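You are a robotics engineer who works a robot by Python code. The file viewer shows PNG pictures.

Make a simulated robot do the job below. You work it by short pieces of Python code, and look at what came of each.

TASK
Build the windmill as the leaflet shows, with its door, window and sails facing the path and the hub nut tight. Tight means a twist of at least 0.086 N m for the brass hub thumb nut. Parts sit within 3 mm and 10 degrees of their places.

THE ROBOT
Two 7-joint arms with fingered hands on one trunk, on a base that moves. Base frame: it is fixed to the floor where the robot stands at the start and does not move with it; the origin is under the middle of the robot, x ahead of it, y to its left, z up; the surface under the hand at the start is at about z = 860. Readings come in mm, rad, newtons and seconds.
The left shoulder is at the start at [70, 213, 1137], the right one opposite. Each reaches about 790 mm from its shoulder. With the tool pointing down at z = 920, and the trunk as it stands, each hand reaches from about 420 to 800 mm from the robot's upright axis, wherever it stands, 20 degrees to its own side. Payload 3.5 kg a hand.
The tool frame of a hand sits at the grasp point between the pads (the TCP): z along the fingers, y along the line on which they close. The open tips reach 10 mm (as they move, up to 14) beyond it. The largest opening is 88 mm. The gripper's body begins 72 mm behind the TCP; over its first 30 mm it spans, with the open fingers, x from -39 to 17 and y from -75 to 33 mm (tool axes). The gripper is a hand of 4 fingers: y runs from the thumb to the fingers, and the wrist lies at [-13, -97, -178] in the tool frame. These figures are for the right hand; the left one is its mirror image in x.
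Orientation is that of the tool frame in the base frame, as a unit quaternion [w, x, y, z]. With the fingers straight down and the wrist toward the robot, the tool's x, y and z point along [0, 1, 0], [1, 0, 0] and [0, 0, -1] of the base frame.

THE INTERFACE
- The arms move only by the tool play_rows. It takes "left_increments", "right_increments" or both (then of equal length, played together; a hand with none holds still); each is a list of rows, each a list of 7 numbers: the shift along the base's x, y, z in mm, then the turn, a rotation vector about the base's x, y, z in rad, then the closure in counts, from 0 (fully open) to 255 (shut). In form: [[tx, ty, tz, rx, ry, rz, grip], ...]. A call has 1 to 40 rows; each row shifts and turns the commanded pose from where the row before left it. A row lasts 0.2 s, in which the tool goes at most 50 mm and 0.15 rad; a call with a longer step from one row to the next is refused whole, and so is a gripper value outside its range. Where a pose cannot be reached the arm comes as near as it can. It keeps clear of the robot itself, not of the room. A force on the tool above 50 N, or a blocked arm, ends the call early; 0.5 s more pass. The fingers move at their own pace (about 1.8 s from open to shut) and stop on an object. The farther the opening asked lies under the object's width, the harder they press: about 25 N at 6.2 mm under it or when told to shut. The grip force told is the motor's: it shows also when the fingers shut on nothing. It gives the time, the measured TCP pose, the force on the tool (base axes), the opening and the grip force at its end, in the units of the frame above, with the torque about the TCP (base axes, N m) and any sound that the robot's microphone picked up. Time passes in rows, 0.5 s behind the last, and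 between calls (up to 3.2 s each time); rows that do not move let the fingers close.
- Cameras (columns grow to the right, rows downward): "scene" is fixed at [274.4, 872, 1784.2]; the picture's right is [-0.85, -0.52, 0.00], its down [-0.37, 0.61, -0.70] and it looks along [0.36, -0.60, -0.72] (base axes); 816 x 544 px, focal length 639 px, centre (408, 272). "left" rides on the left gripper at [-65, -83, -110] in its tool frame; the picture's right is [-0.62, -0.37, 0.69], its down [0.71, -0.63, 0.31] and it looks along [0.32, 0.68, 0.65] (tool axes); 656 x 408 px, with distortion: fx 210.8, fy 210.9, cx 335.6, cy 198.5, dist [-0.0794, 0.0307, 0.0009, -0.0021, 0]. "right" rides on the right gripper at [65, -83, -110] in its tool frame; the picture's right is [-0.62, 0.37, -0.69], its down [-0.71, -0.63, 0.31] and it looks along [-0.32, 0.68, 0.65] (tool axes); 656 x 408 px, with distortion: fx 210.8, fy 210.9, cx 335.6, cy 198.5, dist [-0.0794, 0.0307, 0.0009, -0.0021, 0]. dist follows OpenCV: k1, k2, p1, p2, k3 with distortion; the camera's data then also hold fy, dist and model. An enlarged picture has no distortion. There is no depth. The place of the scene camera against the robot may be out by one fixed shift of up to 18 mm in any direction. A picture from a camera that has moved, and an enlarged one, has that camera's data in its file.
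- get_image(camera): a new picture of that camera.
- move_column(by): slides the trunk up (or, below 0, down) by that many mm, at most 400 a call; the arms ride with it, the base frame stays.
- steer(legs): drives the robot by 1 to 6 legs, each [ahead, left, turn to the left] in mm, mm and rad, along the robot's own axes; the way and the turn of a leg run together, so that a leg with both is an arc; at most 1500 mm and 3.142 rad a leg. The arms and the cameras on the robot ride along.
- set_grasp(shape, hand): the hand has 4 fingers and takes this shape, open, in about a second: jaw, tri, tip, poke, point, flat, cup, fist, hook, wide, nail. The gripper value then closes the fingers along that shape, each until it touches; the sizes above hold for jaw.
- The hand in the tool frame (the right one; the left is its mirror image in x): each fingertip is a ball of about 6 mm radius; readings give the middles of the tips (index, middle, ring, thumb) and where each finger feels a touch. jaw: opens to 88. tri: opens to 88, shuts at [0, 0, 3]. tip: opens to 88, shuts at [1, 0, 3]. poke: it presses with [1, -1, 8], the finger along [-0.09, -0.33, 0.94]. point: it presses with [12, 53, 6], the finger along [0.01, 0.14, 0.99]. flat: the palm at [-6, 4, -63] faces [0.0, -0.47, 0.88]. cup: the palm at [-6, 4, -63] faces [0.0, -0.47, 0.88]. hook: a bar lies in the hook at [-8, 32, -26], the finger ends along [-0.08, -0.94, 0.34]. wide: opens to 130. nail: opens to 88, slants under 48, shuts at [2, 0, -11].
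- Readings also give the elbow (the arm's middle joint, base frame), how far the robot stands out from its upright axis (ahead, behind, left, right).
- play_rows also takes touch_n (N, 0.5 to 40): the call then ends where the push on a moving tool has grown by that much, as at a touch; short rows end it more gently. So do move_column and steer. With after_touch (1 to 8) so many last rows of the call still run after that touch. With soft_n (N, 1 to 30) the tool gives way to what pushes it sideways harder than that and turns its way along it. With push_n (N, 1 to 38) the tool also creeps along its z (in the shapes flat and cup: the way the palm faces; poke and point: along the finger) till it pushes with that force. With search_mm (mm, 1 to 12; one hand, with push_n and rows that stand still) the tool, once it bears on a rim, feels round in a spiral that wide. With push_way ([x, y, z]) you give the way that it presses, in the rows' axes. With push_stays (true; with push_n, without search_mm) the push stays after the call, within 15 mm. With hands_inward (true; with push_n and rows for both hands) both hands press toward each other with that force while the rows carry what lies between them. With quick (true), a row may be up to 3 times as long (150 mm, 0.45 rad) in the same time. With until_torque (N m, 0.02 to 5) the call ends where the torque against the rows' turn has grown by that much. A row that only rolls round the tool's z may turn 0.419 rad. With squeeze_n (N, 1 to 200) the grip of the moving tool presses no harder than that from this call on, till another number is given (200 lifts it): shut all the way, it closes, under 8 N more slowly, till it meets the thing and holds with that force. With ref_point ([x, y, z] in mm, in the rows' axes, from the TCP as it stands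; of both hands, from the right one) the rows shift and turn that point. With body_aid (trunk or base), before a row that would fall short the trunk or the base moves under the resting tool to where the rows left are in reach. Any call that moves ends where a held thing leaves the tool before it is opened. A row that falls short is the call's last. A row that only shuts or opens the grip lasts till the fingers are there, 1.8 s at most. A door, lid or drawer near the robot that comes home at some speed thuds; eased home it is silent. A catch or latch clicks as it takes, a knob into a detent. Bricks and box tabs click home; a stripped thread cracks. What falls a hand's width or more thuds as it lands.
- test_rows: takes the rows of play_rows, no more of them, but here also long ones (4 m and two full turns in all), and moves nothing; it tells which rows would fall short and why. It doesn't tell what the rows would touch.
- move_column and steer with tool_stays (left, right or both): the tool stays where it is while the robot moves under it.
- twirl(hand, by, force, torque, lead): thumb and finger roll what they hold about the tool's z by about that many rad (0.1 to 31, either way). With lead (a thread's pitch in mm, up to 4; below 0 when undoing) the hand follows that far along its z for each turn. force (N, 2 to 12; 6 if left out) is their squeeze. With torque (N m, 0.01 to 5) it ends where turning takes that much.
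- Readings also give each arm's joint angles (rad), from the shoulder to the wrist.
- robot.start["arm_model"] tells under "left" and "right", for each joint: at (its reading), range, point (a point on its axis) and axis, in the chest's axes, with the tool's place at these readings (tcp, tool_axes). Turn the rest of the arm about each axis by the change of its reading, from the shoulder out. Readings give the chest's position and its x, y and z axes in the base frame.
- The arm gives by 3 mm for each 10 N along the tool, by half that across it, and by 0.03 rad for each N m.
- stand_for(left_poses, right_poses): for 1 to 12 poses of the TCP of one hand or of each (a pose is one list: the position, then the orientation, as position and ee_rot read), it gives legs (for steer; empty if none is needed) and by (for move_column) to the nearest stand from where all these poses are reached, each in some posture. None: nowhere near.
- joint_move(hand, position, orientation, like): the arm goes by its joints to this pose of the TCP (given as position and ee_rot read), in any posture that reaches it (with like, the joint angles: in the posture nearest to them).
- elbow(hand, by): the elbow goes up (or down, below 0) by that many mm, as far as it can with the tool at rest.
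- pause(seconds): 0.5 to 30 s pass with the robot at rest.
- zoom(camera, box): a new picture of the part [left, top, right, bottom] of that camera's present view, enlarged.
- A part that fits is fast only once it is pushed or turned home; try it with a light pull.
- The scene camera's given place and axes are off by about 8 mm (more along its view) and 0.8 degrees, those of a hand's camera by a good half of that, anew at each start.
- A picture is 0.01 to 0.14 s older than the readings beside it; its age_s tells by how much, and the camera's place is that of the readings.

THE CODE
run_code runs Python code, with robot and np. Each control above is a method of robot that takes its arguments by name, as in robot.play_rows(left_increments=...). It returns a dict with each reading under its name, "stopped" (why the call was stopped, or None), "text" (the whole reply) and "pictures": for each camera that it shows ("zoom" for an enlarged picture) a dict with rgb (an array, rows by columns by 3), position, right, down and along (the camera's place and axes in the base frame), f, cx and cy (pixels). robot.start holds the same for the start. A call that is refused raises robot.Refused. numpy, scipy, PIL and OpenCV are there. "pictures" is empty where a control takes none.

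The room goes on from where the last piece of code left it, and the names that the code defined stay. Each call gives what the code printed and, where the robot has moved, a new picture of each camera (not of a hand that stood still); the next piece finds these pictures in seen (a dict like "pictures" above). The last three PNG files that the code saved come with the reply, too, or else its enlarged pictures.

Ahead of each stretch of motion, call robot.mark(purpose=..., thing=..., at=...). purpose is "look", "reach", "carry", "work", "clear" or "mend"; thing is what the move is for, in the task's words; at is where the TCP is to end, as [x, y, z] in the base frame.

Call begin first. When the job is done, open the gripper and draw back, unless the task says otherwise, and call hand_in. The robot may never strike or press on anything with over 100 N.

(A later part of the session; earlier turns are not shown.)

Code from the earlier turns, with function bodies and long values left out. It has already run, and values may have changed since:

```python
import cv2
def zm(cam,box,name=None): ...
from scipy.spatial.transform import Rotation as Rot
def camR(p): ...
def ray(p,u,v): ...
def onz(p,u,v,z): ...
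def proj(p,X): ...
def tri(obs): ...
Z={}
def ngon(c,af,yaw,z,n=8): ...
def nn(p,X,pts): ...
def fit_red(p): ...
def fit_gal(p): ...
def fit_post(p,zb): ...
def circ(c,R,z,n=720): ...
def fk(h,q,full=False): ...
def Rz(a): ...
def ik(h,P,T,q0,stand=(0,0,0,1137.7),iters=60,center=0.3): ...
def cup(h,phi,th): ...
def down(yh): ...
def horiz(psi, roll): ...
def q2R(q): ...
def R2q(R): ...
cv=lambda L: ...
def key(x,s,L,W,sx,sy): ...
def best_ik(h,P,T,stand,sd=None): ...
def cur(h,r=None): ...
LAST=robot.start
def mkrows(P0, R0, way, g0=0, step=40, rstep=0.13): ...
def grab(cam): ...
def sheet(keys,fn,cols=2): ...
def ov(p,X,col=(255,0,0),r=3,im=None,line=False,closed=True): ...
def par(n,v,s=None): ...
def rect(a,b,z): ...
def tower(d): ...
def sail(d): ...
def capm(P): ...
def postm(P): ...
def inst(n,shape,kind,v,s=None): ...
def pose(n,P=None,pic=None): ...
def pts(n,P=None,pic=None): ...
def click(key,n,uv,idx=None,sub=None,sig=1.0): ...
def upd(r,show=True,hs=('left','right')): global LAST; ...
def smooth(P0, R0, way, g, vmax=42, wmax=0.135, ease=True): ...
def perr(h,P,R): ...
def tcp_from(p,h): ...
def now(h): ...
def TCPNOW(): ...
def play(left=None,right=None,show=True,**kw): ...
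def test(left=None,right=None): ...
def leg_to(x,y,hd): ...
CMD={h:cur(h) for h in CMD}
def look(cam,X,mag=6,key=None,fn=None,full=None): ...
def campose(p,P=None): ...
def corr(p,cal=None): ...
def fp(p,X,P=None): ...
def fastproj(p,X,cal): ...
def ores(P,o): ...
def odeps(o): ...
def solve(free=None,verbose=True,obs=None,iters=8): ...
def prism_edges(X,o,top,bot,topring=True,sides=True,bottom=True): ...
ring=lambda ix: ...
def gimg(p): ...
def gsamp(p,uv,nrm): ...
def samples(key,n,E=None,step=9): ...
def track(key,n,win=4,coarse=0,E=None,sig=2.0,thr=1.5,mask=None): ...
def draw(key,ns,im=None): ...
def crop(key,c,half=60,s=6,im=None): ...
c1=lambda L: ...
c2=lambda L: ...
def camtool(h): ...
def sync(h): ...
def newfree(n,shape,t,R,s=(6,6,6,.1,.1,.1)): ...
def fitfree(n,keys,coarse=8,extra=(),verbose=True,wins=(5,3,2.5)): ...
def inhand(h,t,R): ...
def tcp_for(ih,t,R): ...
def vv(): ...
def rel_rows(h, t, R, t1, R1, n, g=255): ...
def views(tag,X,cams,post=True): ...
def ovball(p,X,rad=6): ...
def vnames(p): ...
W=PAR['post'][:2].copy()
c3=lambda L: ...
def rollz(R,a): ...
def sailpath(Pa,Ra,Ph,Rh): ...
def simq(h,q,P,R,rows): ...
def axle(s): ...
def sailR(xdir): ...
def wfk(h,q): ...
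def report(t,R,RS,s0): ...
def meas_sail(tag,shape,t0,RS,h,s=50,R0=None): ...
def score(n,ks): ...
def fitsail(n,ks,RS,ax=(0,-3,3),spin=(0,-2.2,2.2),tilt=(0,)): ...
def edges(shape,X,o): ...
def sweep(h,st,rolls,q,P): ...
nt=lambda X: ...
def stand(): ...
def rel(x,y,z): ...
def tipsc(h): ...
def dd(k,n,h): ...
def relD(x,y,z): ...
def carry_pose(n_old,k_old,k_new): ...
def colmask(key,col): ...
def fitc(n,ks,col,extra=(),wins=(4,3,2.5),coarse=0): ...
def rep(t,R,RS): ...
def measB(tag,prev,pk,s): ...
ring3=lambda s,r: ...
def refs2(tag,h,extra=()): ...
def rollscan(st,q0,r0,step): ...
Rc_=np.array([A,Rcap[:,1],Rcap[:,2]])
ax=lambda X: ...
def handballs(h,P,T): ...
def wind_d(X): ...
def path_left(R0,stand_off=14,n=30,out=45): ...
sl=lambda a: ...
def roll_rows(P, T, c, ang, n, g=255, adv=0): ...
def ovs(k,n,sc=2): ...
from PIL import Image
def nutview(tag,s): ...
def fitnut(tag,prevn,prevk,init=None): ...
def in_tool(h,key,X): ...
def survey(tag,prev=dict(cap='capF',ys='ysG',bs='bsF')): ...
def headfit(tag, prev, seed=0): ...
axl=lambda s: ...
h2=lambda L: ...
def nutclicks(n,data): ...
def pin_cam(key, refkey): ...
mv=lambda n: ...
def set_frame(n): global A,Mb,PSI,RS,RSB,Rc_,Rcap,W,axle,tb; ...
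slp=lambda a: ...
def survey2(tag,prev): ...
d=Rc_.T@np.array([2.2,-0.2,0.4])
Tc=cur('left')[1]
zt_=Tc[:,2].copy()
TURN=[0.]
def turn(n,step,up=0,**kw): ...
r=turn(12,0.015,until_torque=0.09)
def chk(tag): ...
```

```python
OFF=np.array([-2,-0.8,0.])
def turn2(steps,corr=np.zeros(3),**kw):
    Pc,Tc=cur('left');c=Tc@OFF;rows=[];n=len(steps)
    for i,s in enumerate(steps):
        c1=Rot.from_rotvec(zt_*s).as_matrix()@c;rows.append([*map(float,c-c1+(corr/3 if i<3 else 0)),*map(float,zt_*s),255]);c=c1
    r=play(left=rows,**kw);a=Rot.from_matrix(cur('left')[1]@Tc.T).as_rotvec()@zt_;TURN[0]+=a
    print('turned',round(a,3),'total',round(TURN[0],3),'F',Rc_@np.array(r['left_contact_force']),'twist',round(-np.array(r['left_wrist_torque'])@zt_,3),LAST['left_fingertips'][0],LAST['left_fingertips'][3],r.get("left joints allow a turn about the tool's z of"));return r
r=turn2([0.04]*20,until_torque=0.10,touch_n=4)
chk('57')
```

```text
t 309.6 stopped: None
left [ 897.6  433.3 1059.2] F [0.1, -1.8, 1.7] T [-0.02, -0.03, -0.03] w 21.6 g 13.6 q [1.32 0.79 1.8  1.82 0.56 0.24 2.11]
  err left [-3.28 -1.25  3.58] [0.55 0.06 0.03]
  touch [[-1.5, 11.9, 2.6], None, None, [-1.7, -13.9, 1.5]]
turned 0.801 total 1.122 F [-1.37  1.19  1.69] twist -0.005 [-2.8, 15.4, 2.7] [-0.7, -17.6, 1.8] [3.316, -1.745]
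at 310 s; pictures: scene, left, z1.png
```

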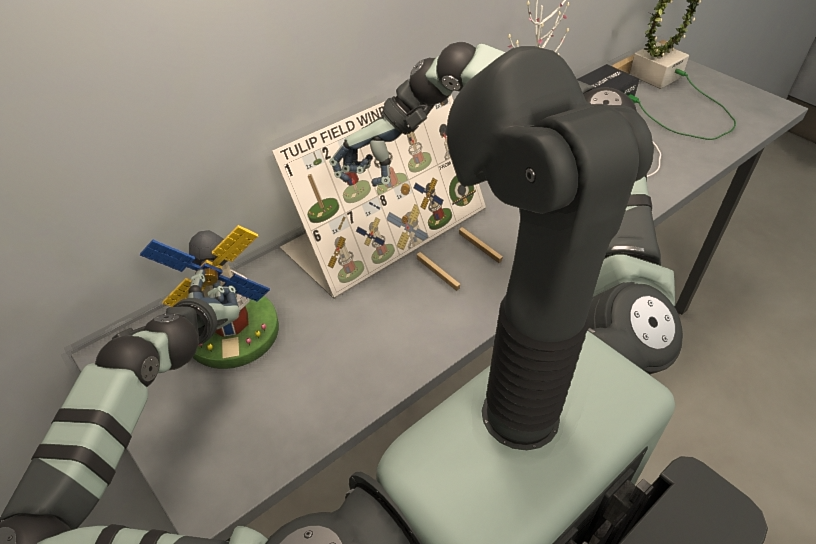

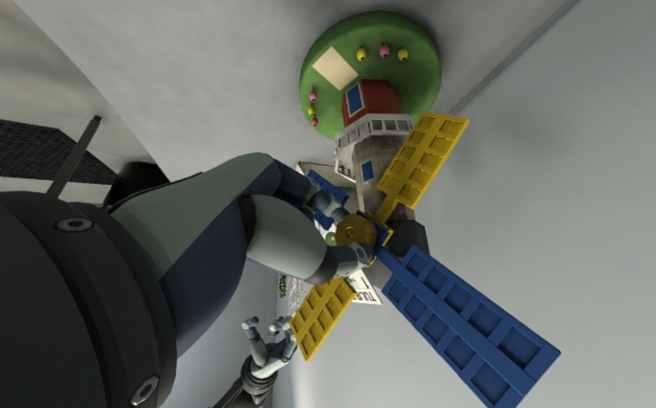

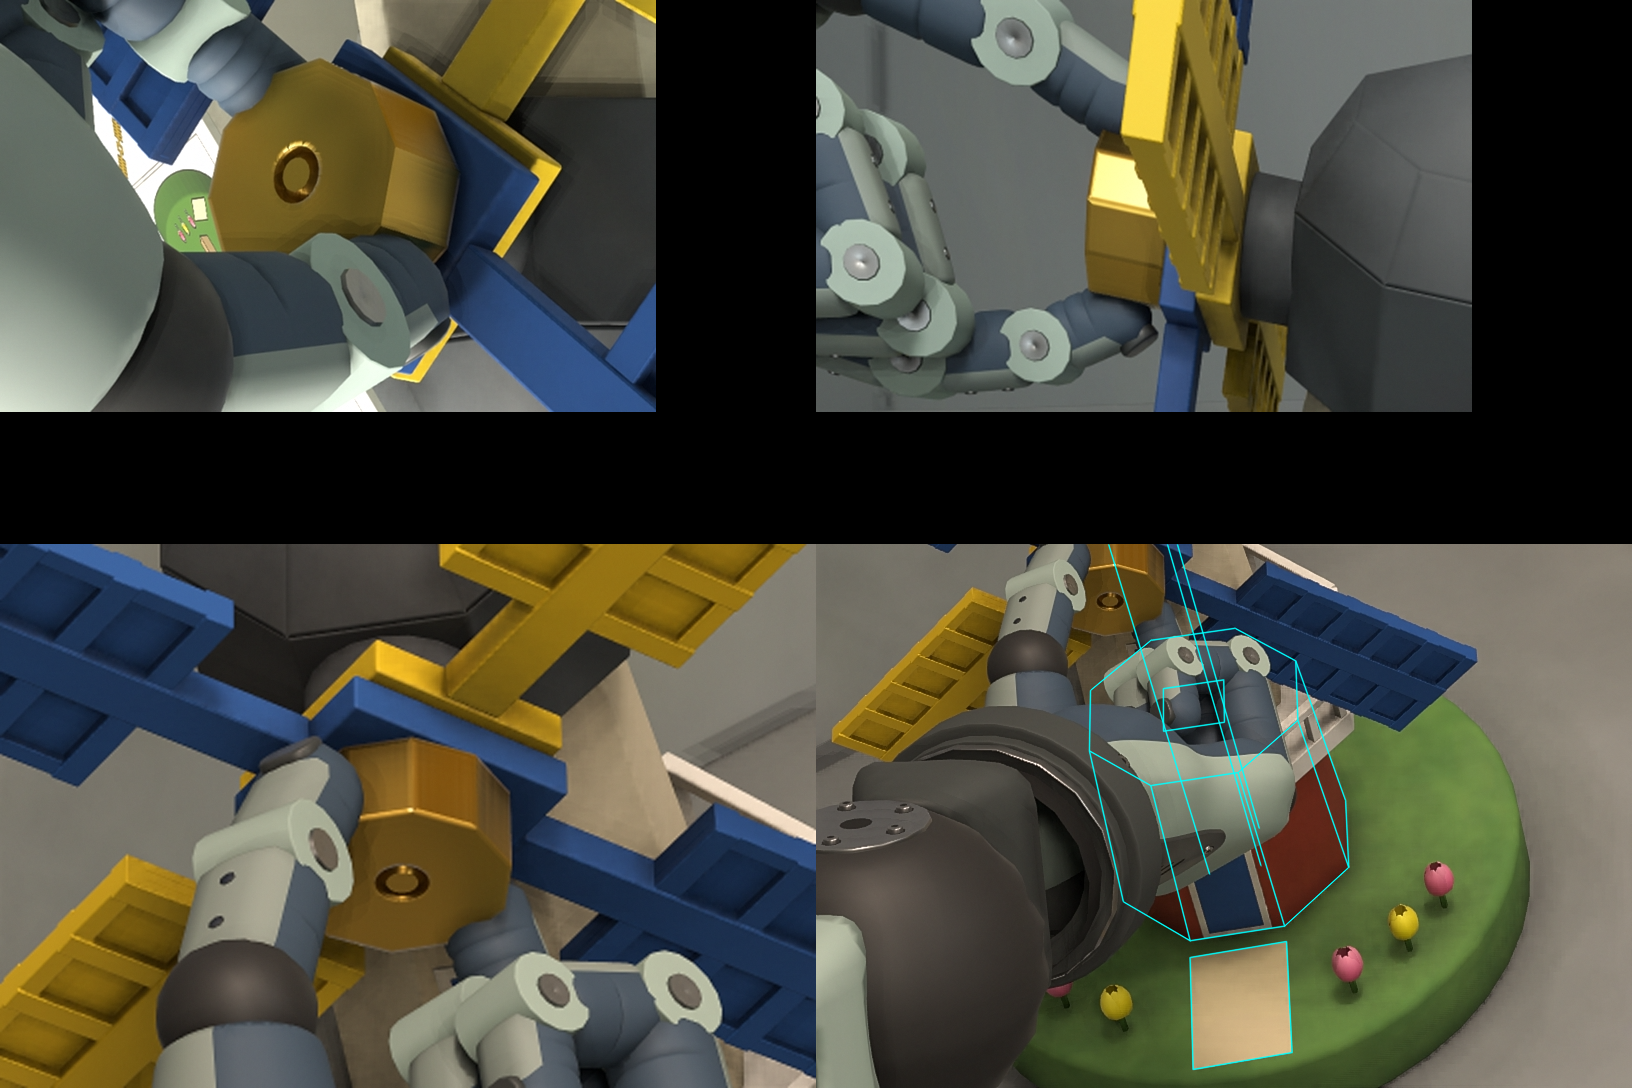

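```python
look('left',axle(60)-[0,0,2.5],14,'H57z')
def crop(k,c,hw,out=520):
    im=np.array(Z[k]['rgb'],np.uint8);s=out/(2*hw);M=np.array([[s,0,out/2-s*c[0]],[0,s,out/2-s*c[1]]]);return cv2.warpAffine(im,M,(out,out),flags=cv2.INTER_CUBIC)
L=[crop('H48n',(377,167),50),crop('H49n',(381,188),50),crop('H50z',(173,338),38),crop('H52n',(296,191),50),crop('H55n',(305,178),50),crop('H57n',(297,174),50)]
Image.fromarray(np.vstack([np.hstack(L[:3]),np.hstack(L[3:])])).save('z1.png')
L=[crop('S49n',(408,290),45),crop('S50n',(103,431),45),crop('S51n',(404,338),45),crop('S55n',(402,336),45),crop('S56n',(404,338),45),crop('S57n',(402,340),45)]
Image.fromarray(np.vstack([np.hstack(L[:3]),np.hstack(L[3:])])).save('z2.png')
```

```text
at 310 s; pictures: z1.png, z2.png
```

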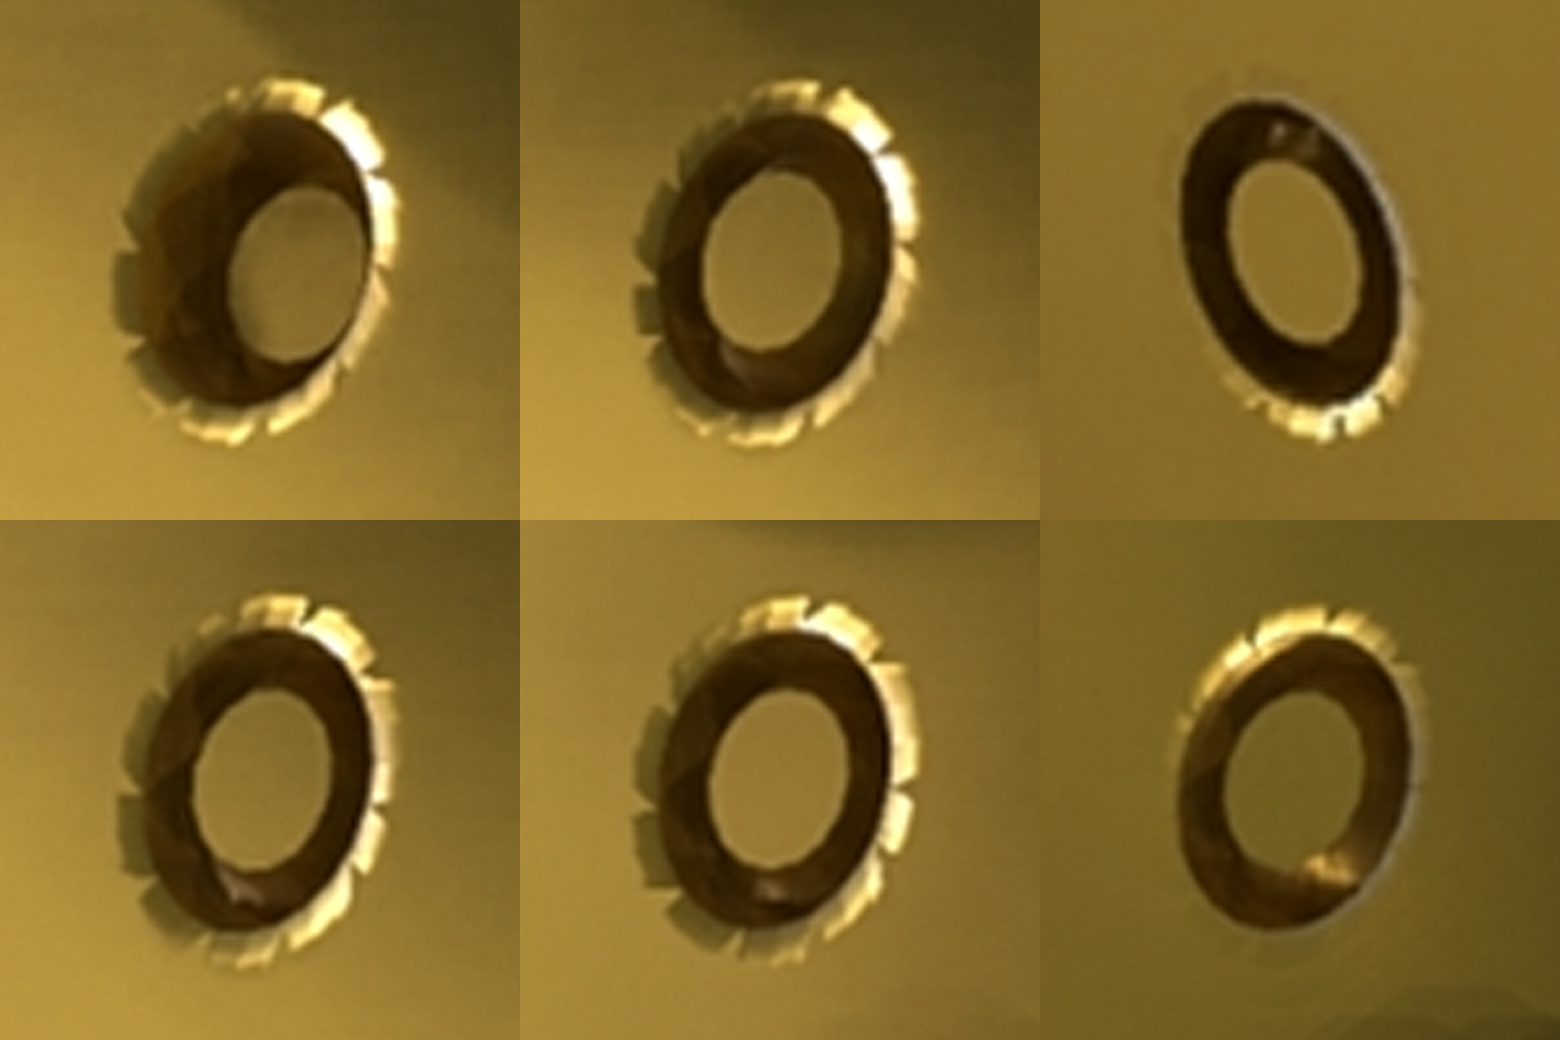

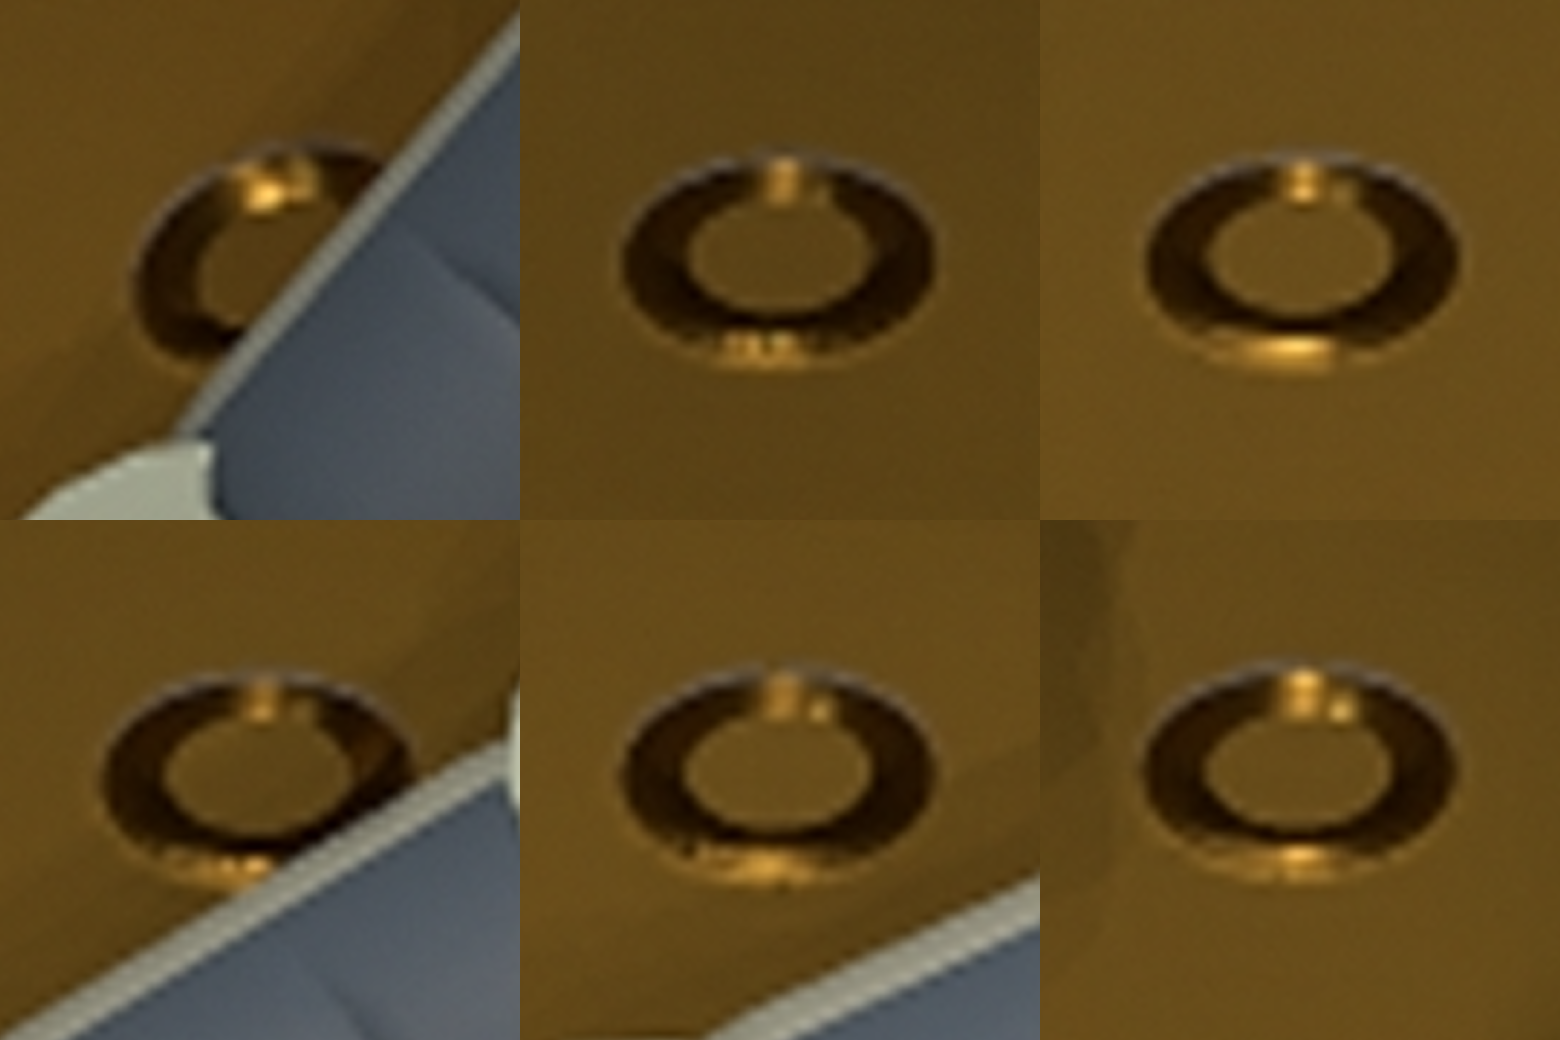

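```python
r=turn2([0.04]*20,corr=Rc_.T@np.array([-0.4,0.4,0.7]),until_torque=0.10,touch_n=4)
chk('58')
```

```text
t 314.0 stopped: None
left [ 896.5  433.1 1058.5] F [0.3, 1.9, 2.7] T [-0.07, 0.02, -0.01] w 21.4 g 13.6 q [1.49 0.61 1.61 1.89 0.82 0.85 1.86]
  err left [-1.81 -1.37  3.37] [0.39 0.07 0.24]
  touch [[-1.4, 12.4, 3.2], None, None, [-1.6, -14.6, 2.8]]
turned 0.802 total 1.924 F [ 1.15 -1.52  2.71] twist 0.064 [-2.8, 15.4, 2.7] [-1.9, -17.9, 1.7] [2.443, -2.618]
at 314 s; pictures: scene, left, z1.png
```

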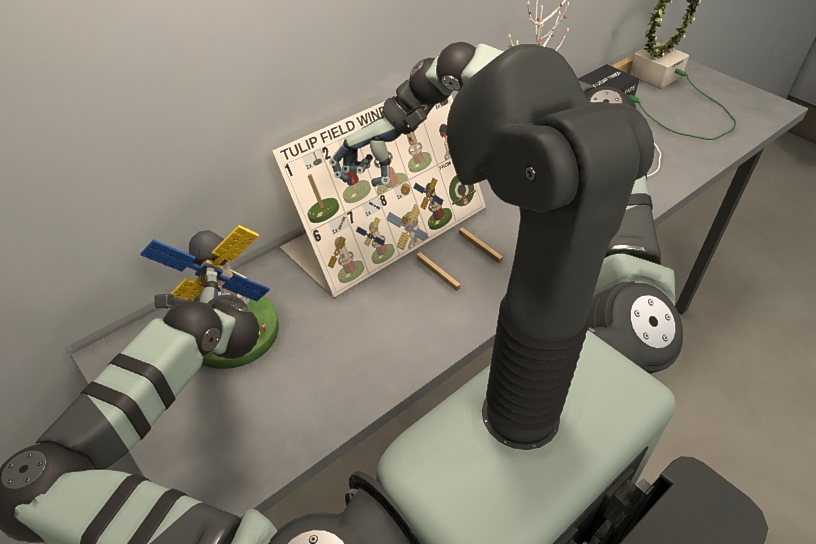

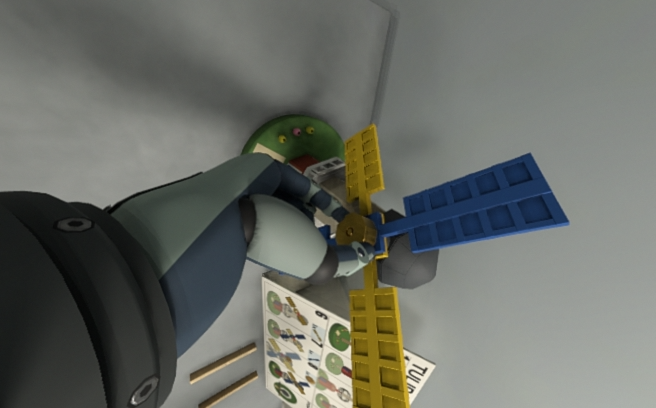

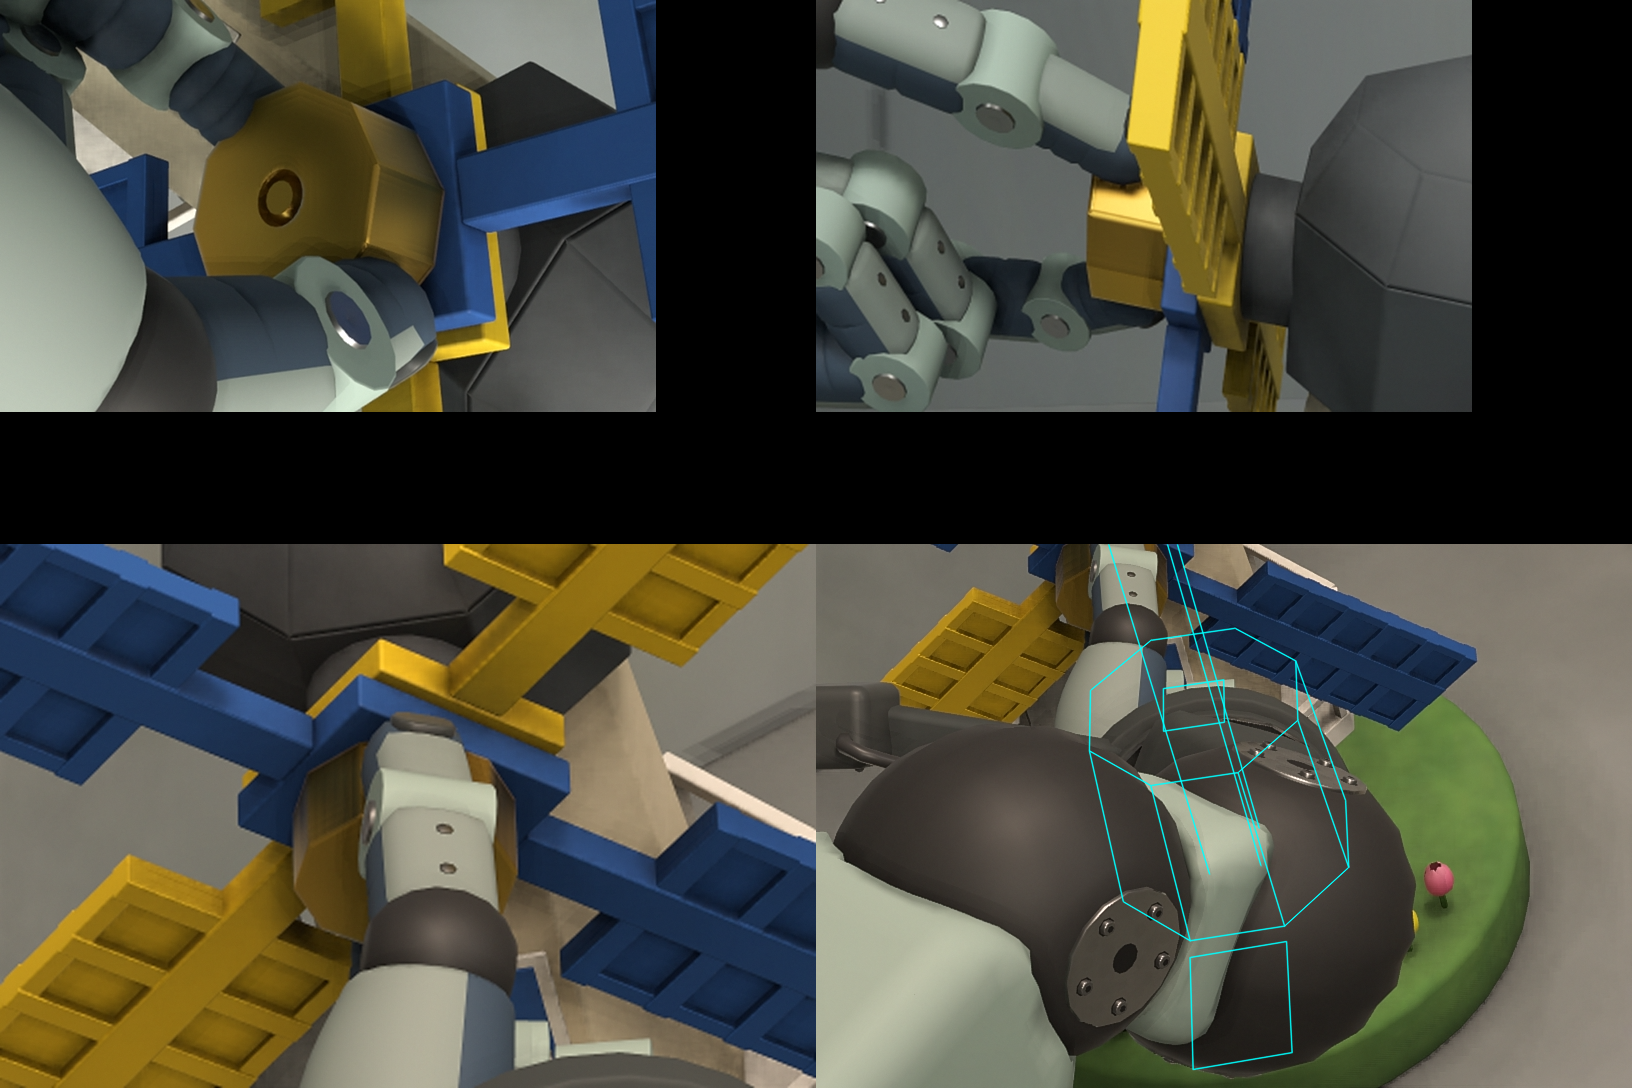

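```python
for i in range(3):
    g=robot.get_image(camera='left');print([k for k in g.keys()][:8],g.get('left_wrist_torque'),g.get('left_contact_force'),g.get('time'))
g=robot.test_rows(left_increments=[[0,0,0,0,0,0,255]]);print(g.keys(),g.get('left_wrist_torque'))
```

```text
['stopped', 'text', 'taken', 'pictures'] None None None
['stopped', 'text', 'taken', 'pictures'] None None None
['stopped', 'text', 'taken', 'pictures'] None None None
dict_keys(['stopped', 'text', 'every row is in reach', 'left fingertips at the last pose, as now bent (base frame)', 'pictures']) None
at 314 s; pictures: scene
```

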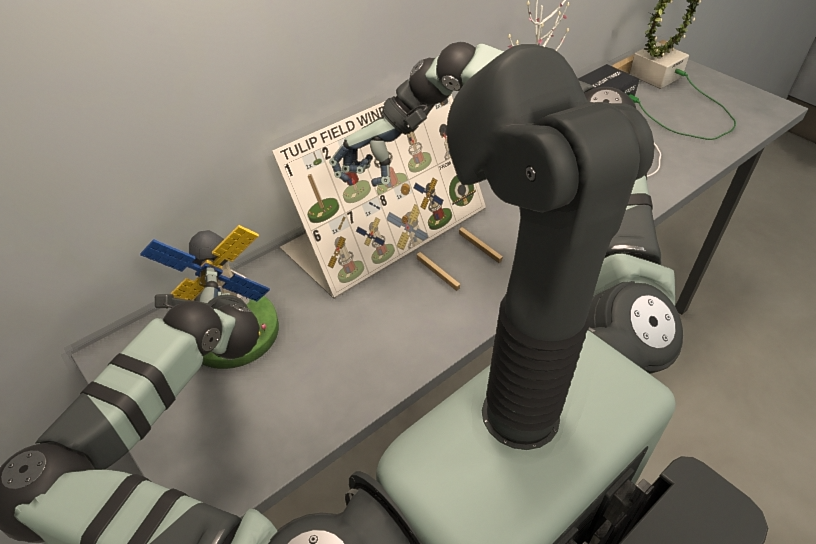

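```python
r=turn2([0.025]*20,corr=Rc_.T@np.array([0.3,-0.5,1.1]),until_torque=0.08,touch_n=4)
def chk(tag):
    nutview(tag,52);look('right',[*W,900],5,'O%sp'%tag);pin_cam('O%sp'%tag,'O51p')
    sheet([Z['H%sn'%tag]['rgb'],Z['O%sn'%tag]['rgb'],Z['S%sn'%tag]['rgb'],draw('O%sp'%tag,['post51','red51'])],'z1.png')
chk('59')
```

```text
t 318.5 stopped: None
left [ 896.9  433.2 1059. ] F [-1.1, 0.2, 1.6] T [-0.06, 0.04, -0.02] w 21.3 g 14.0 q [1.54 0.45 1.46 1.86 1.   1.21 1.78]
  err left [-1.42 -0.34  3.32] [0.48 0.33 0.38]
  touch [[-1.3, 11.4, 2.9], None, None, [-1.9, -13.6, 1.7]]
turned 0.502 total 2.426 F [0.9  0.66 1.6 ] twist 0.072 [-0.7, 14.9, 3.3] [-1.3, -18.0, 1.8] [1.92, -3.142]
at 318 s; pictures: scene, left, z1.png
```

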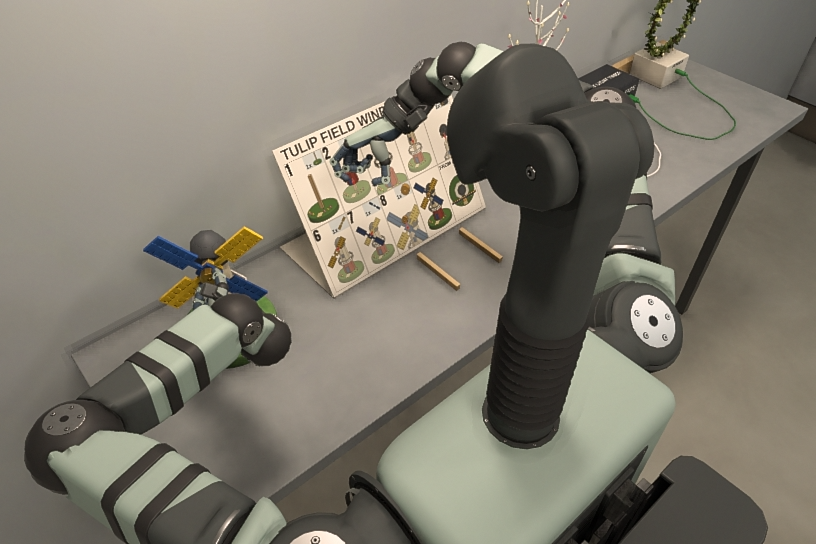

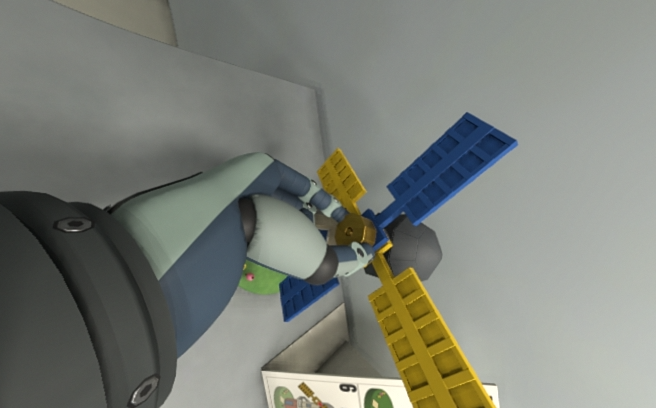

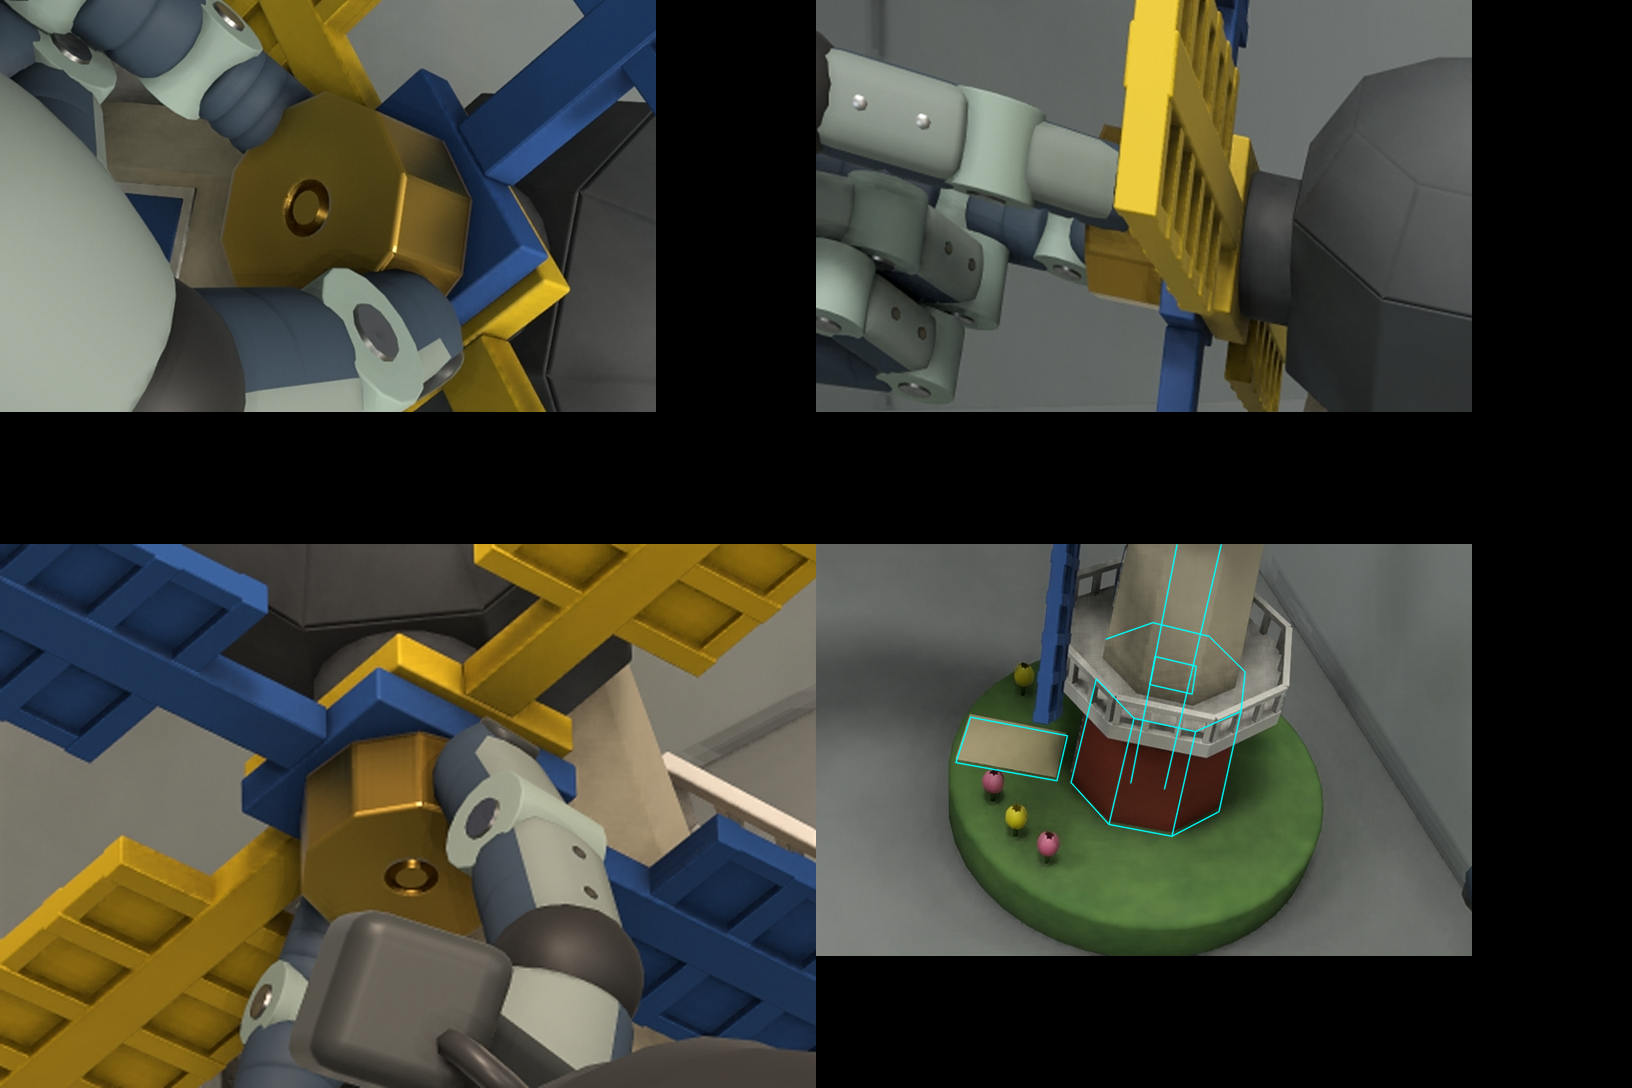

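```python
r=turn2([0.02]*16,corr=Rc_.T@np.array([0.2,0.1,0.5]),until_torque=0.06,touch_n=4)
chk('60')
```

```text
t 323.5 stopped: None
left [ 897.4  432.4 1058.8] F [1.2, -0.1, -0.7] T [-0.07, 0.08, -0.03] w 21.2 g 14.0 q [1.48 0.36 1.46 1.79 1.16 1.46 1.69]
  err left [-1.65  1.    3.85] [ 0.41 -0.15  0.09]
  touch [[-0.8, 11.8, 2.8], None, None, [-2.6, -13.8, 1.7]]
turned 0.315 total 2.741 F [-0.9 -0.8 -0.7] twist 0.108 [-0.7, 14.9, 3.3] [-2.3, -17.9, 1.4] [1.571, -3.491]
at 323 s; pictures: scene, left, z1.png
```

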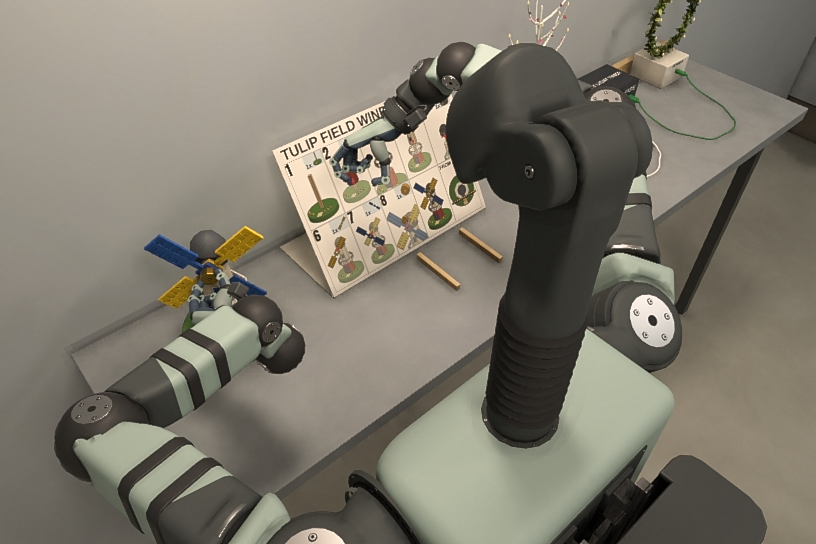

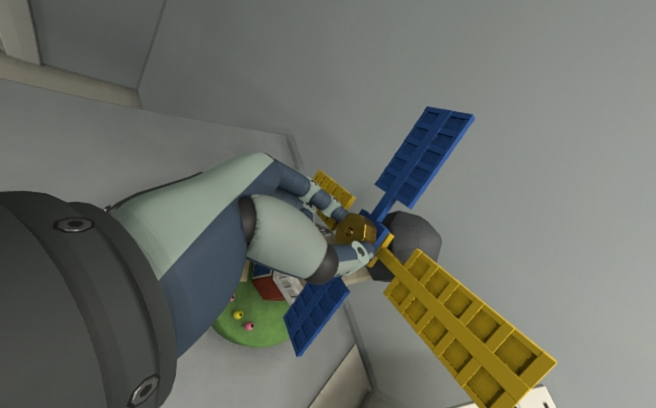

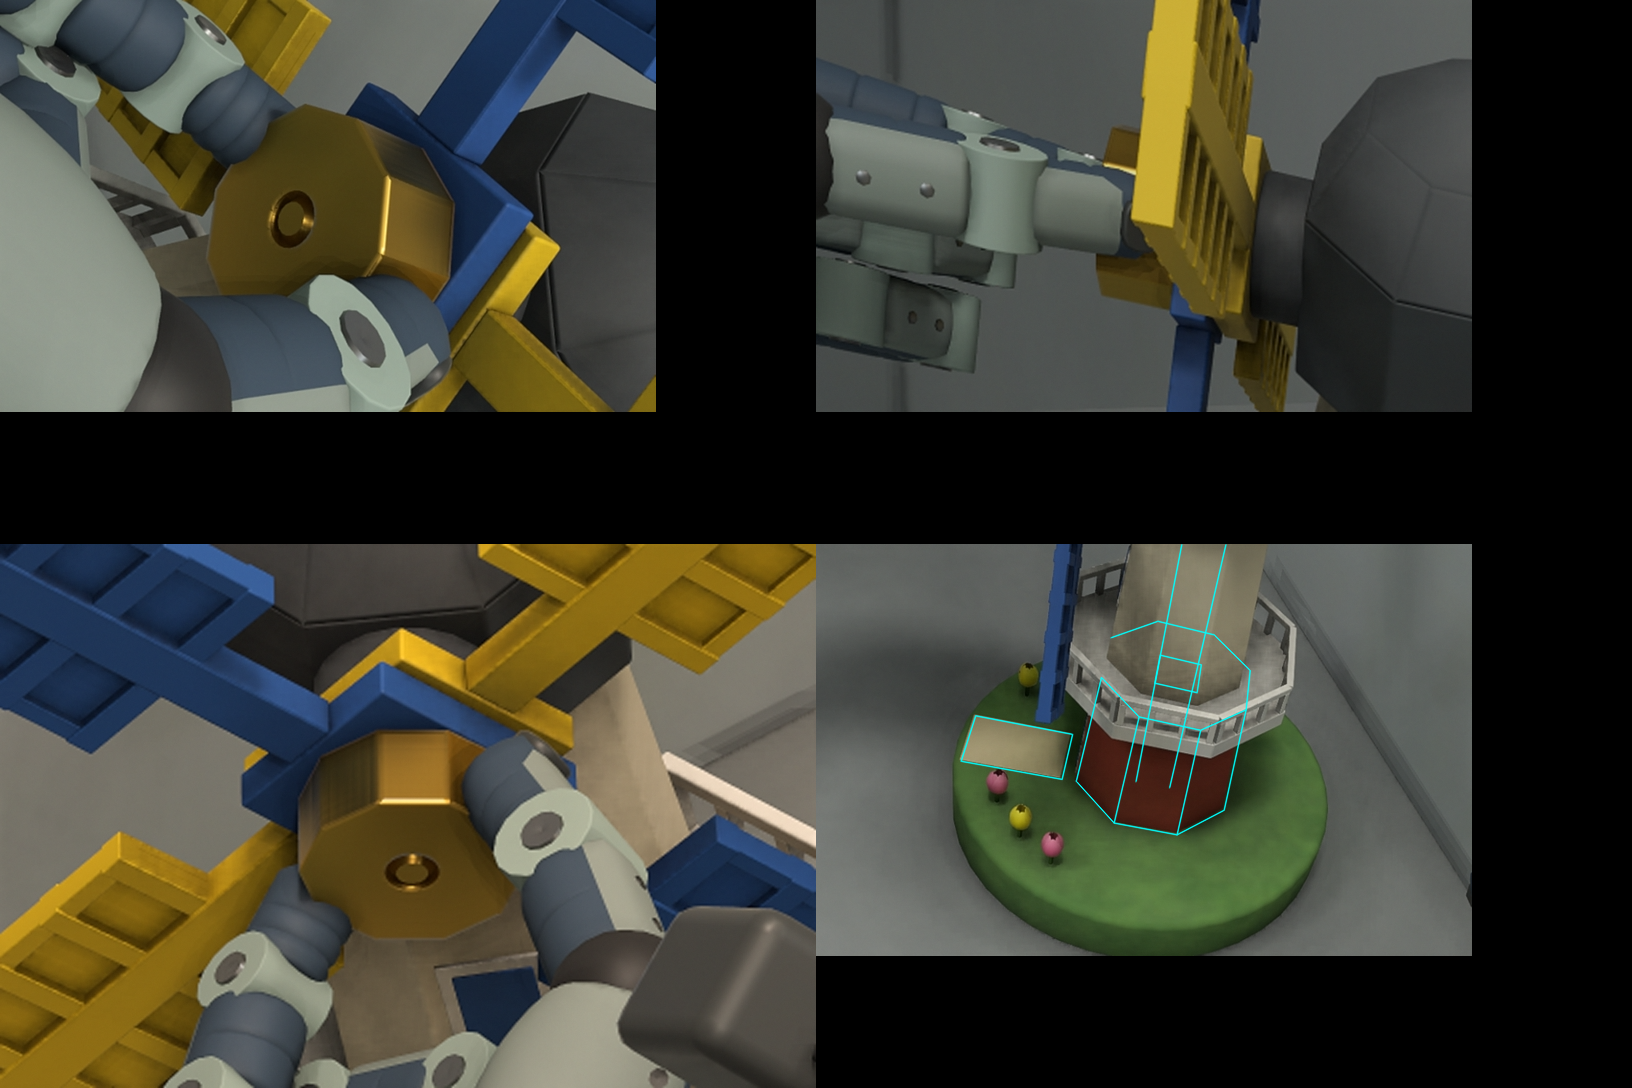

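```python
r=turn2([0.02]*12,corr=Rc_.T@np.array([-0.1,-0.1,0.]),until_torque=0.05,touch_n=4)
tw=[-np.array(r['left_wrist_torque'])@zt_]
for i in range(2):
    g=upd(robot.pause(seconds=0.5),show=False);tw.append(-np.array(g['left_wrist_torque'])@zt_);print(Rc_@np.array(g.get('left_mean force',g['left_contact_force'])),g.get('left_touch'))
print(np.round(tw,3),np.mean(tw))
chk('61')
```

```text
t 327.7 stopped: None
left [ 899.1  433.2 1059.2] F [-0.2, -2.2, -1.0] T [-0.08, 0.09, -0.04] w 21.1 g 13.8 q [1.5  0.31 1.35 1.74 1.18 1.6  1.63]
  err left [-2.84  0.56  3.47] [0.43 0.06 0.54]
  touch [[-1.4, 12.3, 2.4], None, None, [-2.0, -14.0, 1.6]]
turned 0.242 total 2.983 F [-1.44  1.66 -1.01] twist 0.122 [-0.7, 14.9, 3.3] [-2.3, -17.9, 1.4] [1.396, -3.665]
[-0.09  1.43 -0.45] [[-0.9, 12.8, 2.6], None, None, [-1.8, -13.4, 2.0]]
[-0.53  1.55 -0.05] [[-0.7, 12.9, 3.1], None, None, [-1.3, -14.2, 1.6]]
[0.12 0.2  0.15] 0.15716330698221384
at 329 s; pictures: scene, left, z1.png
```

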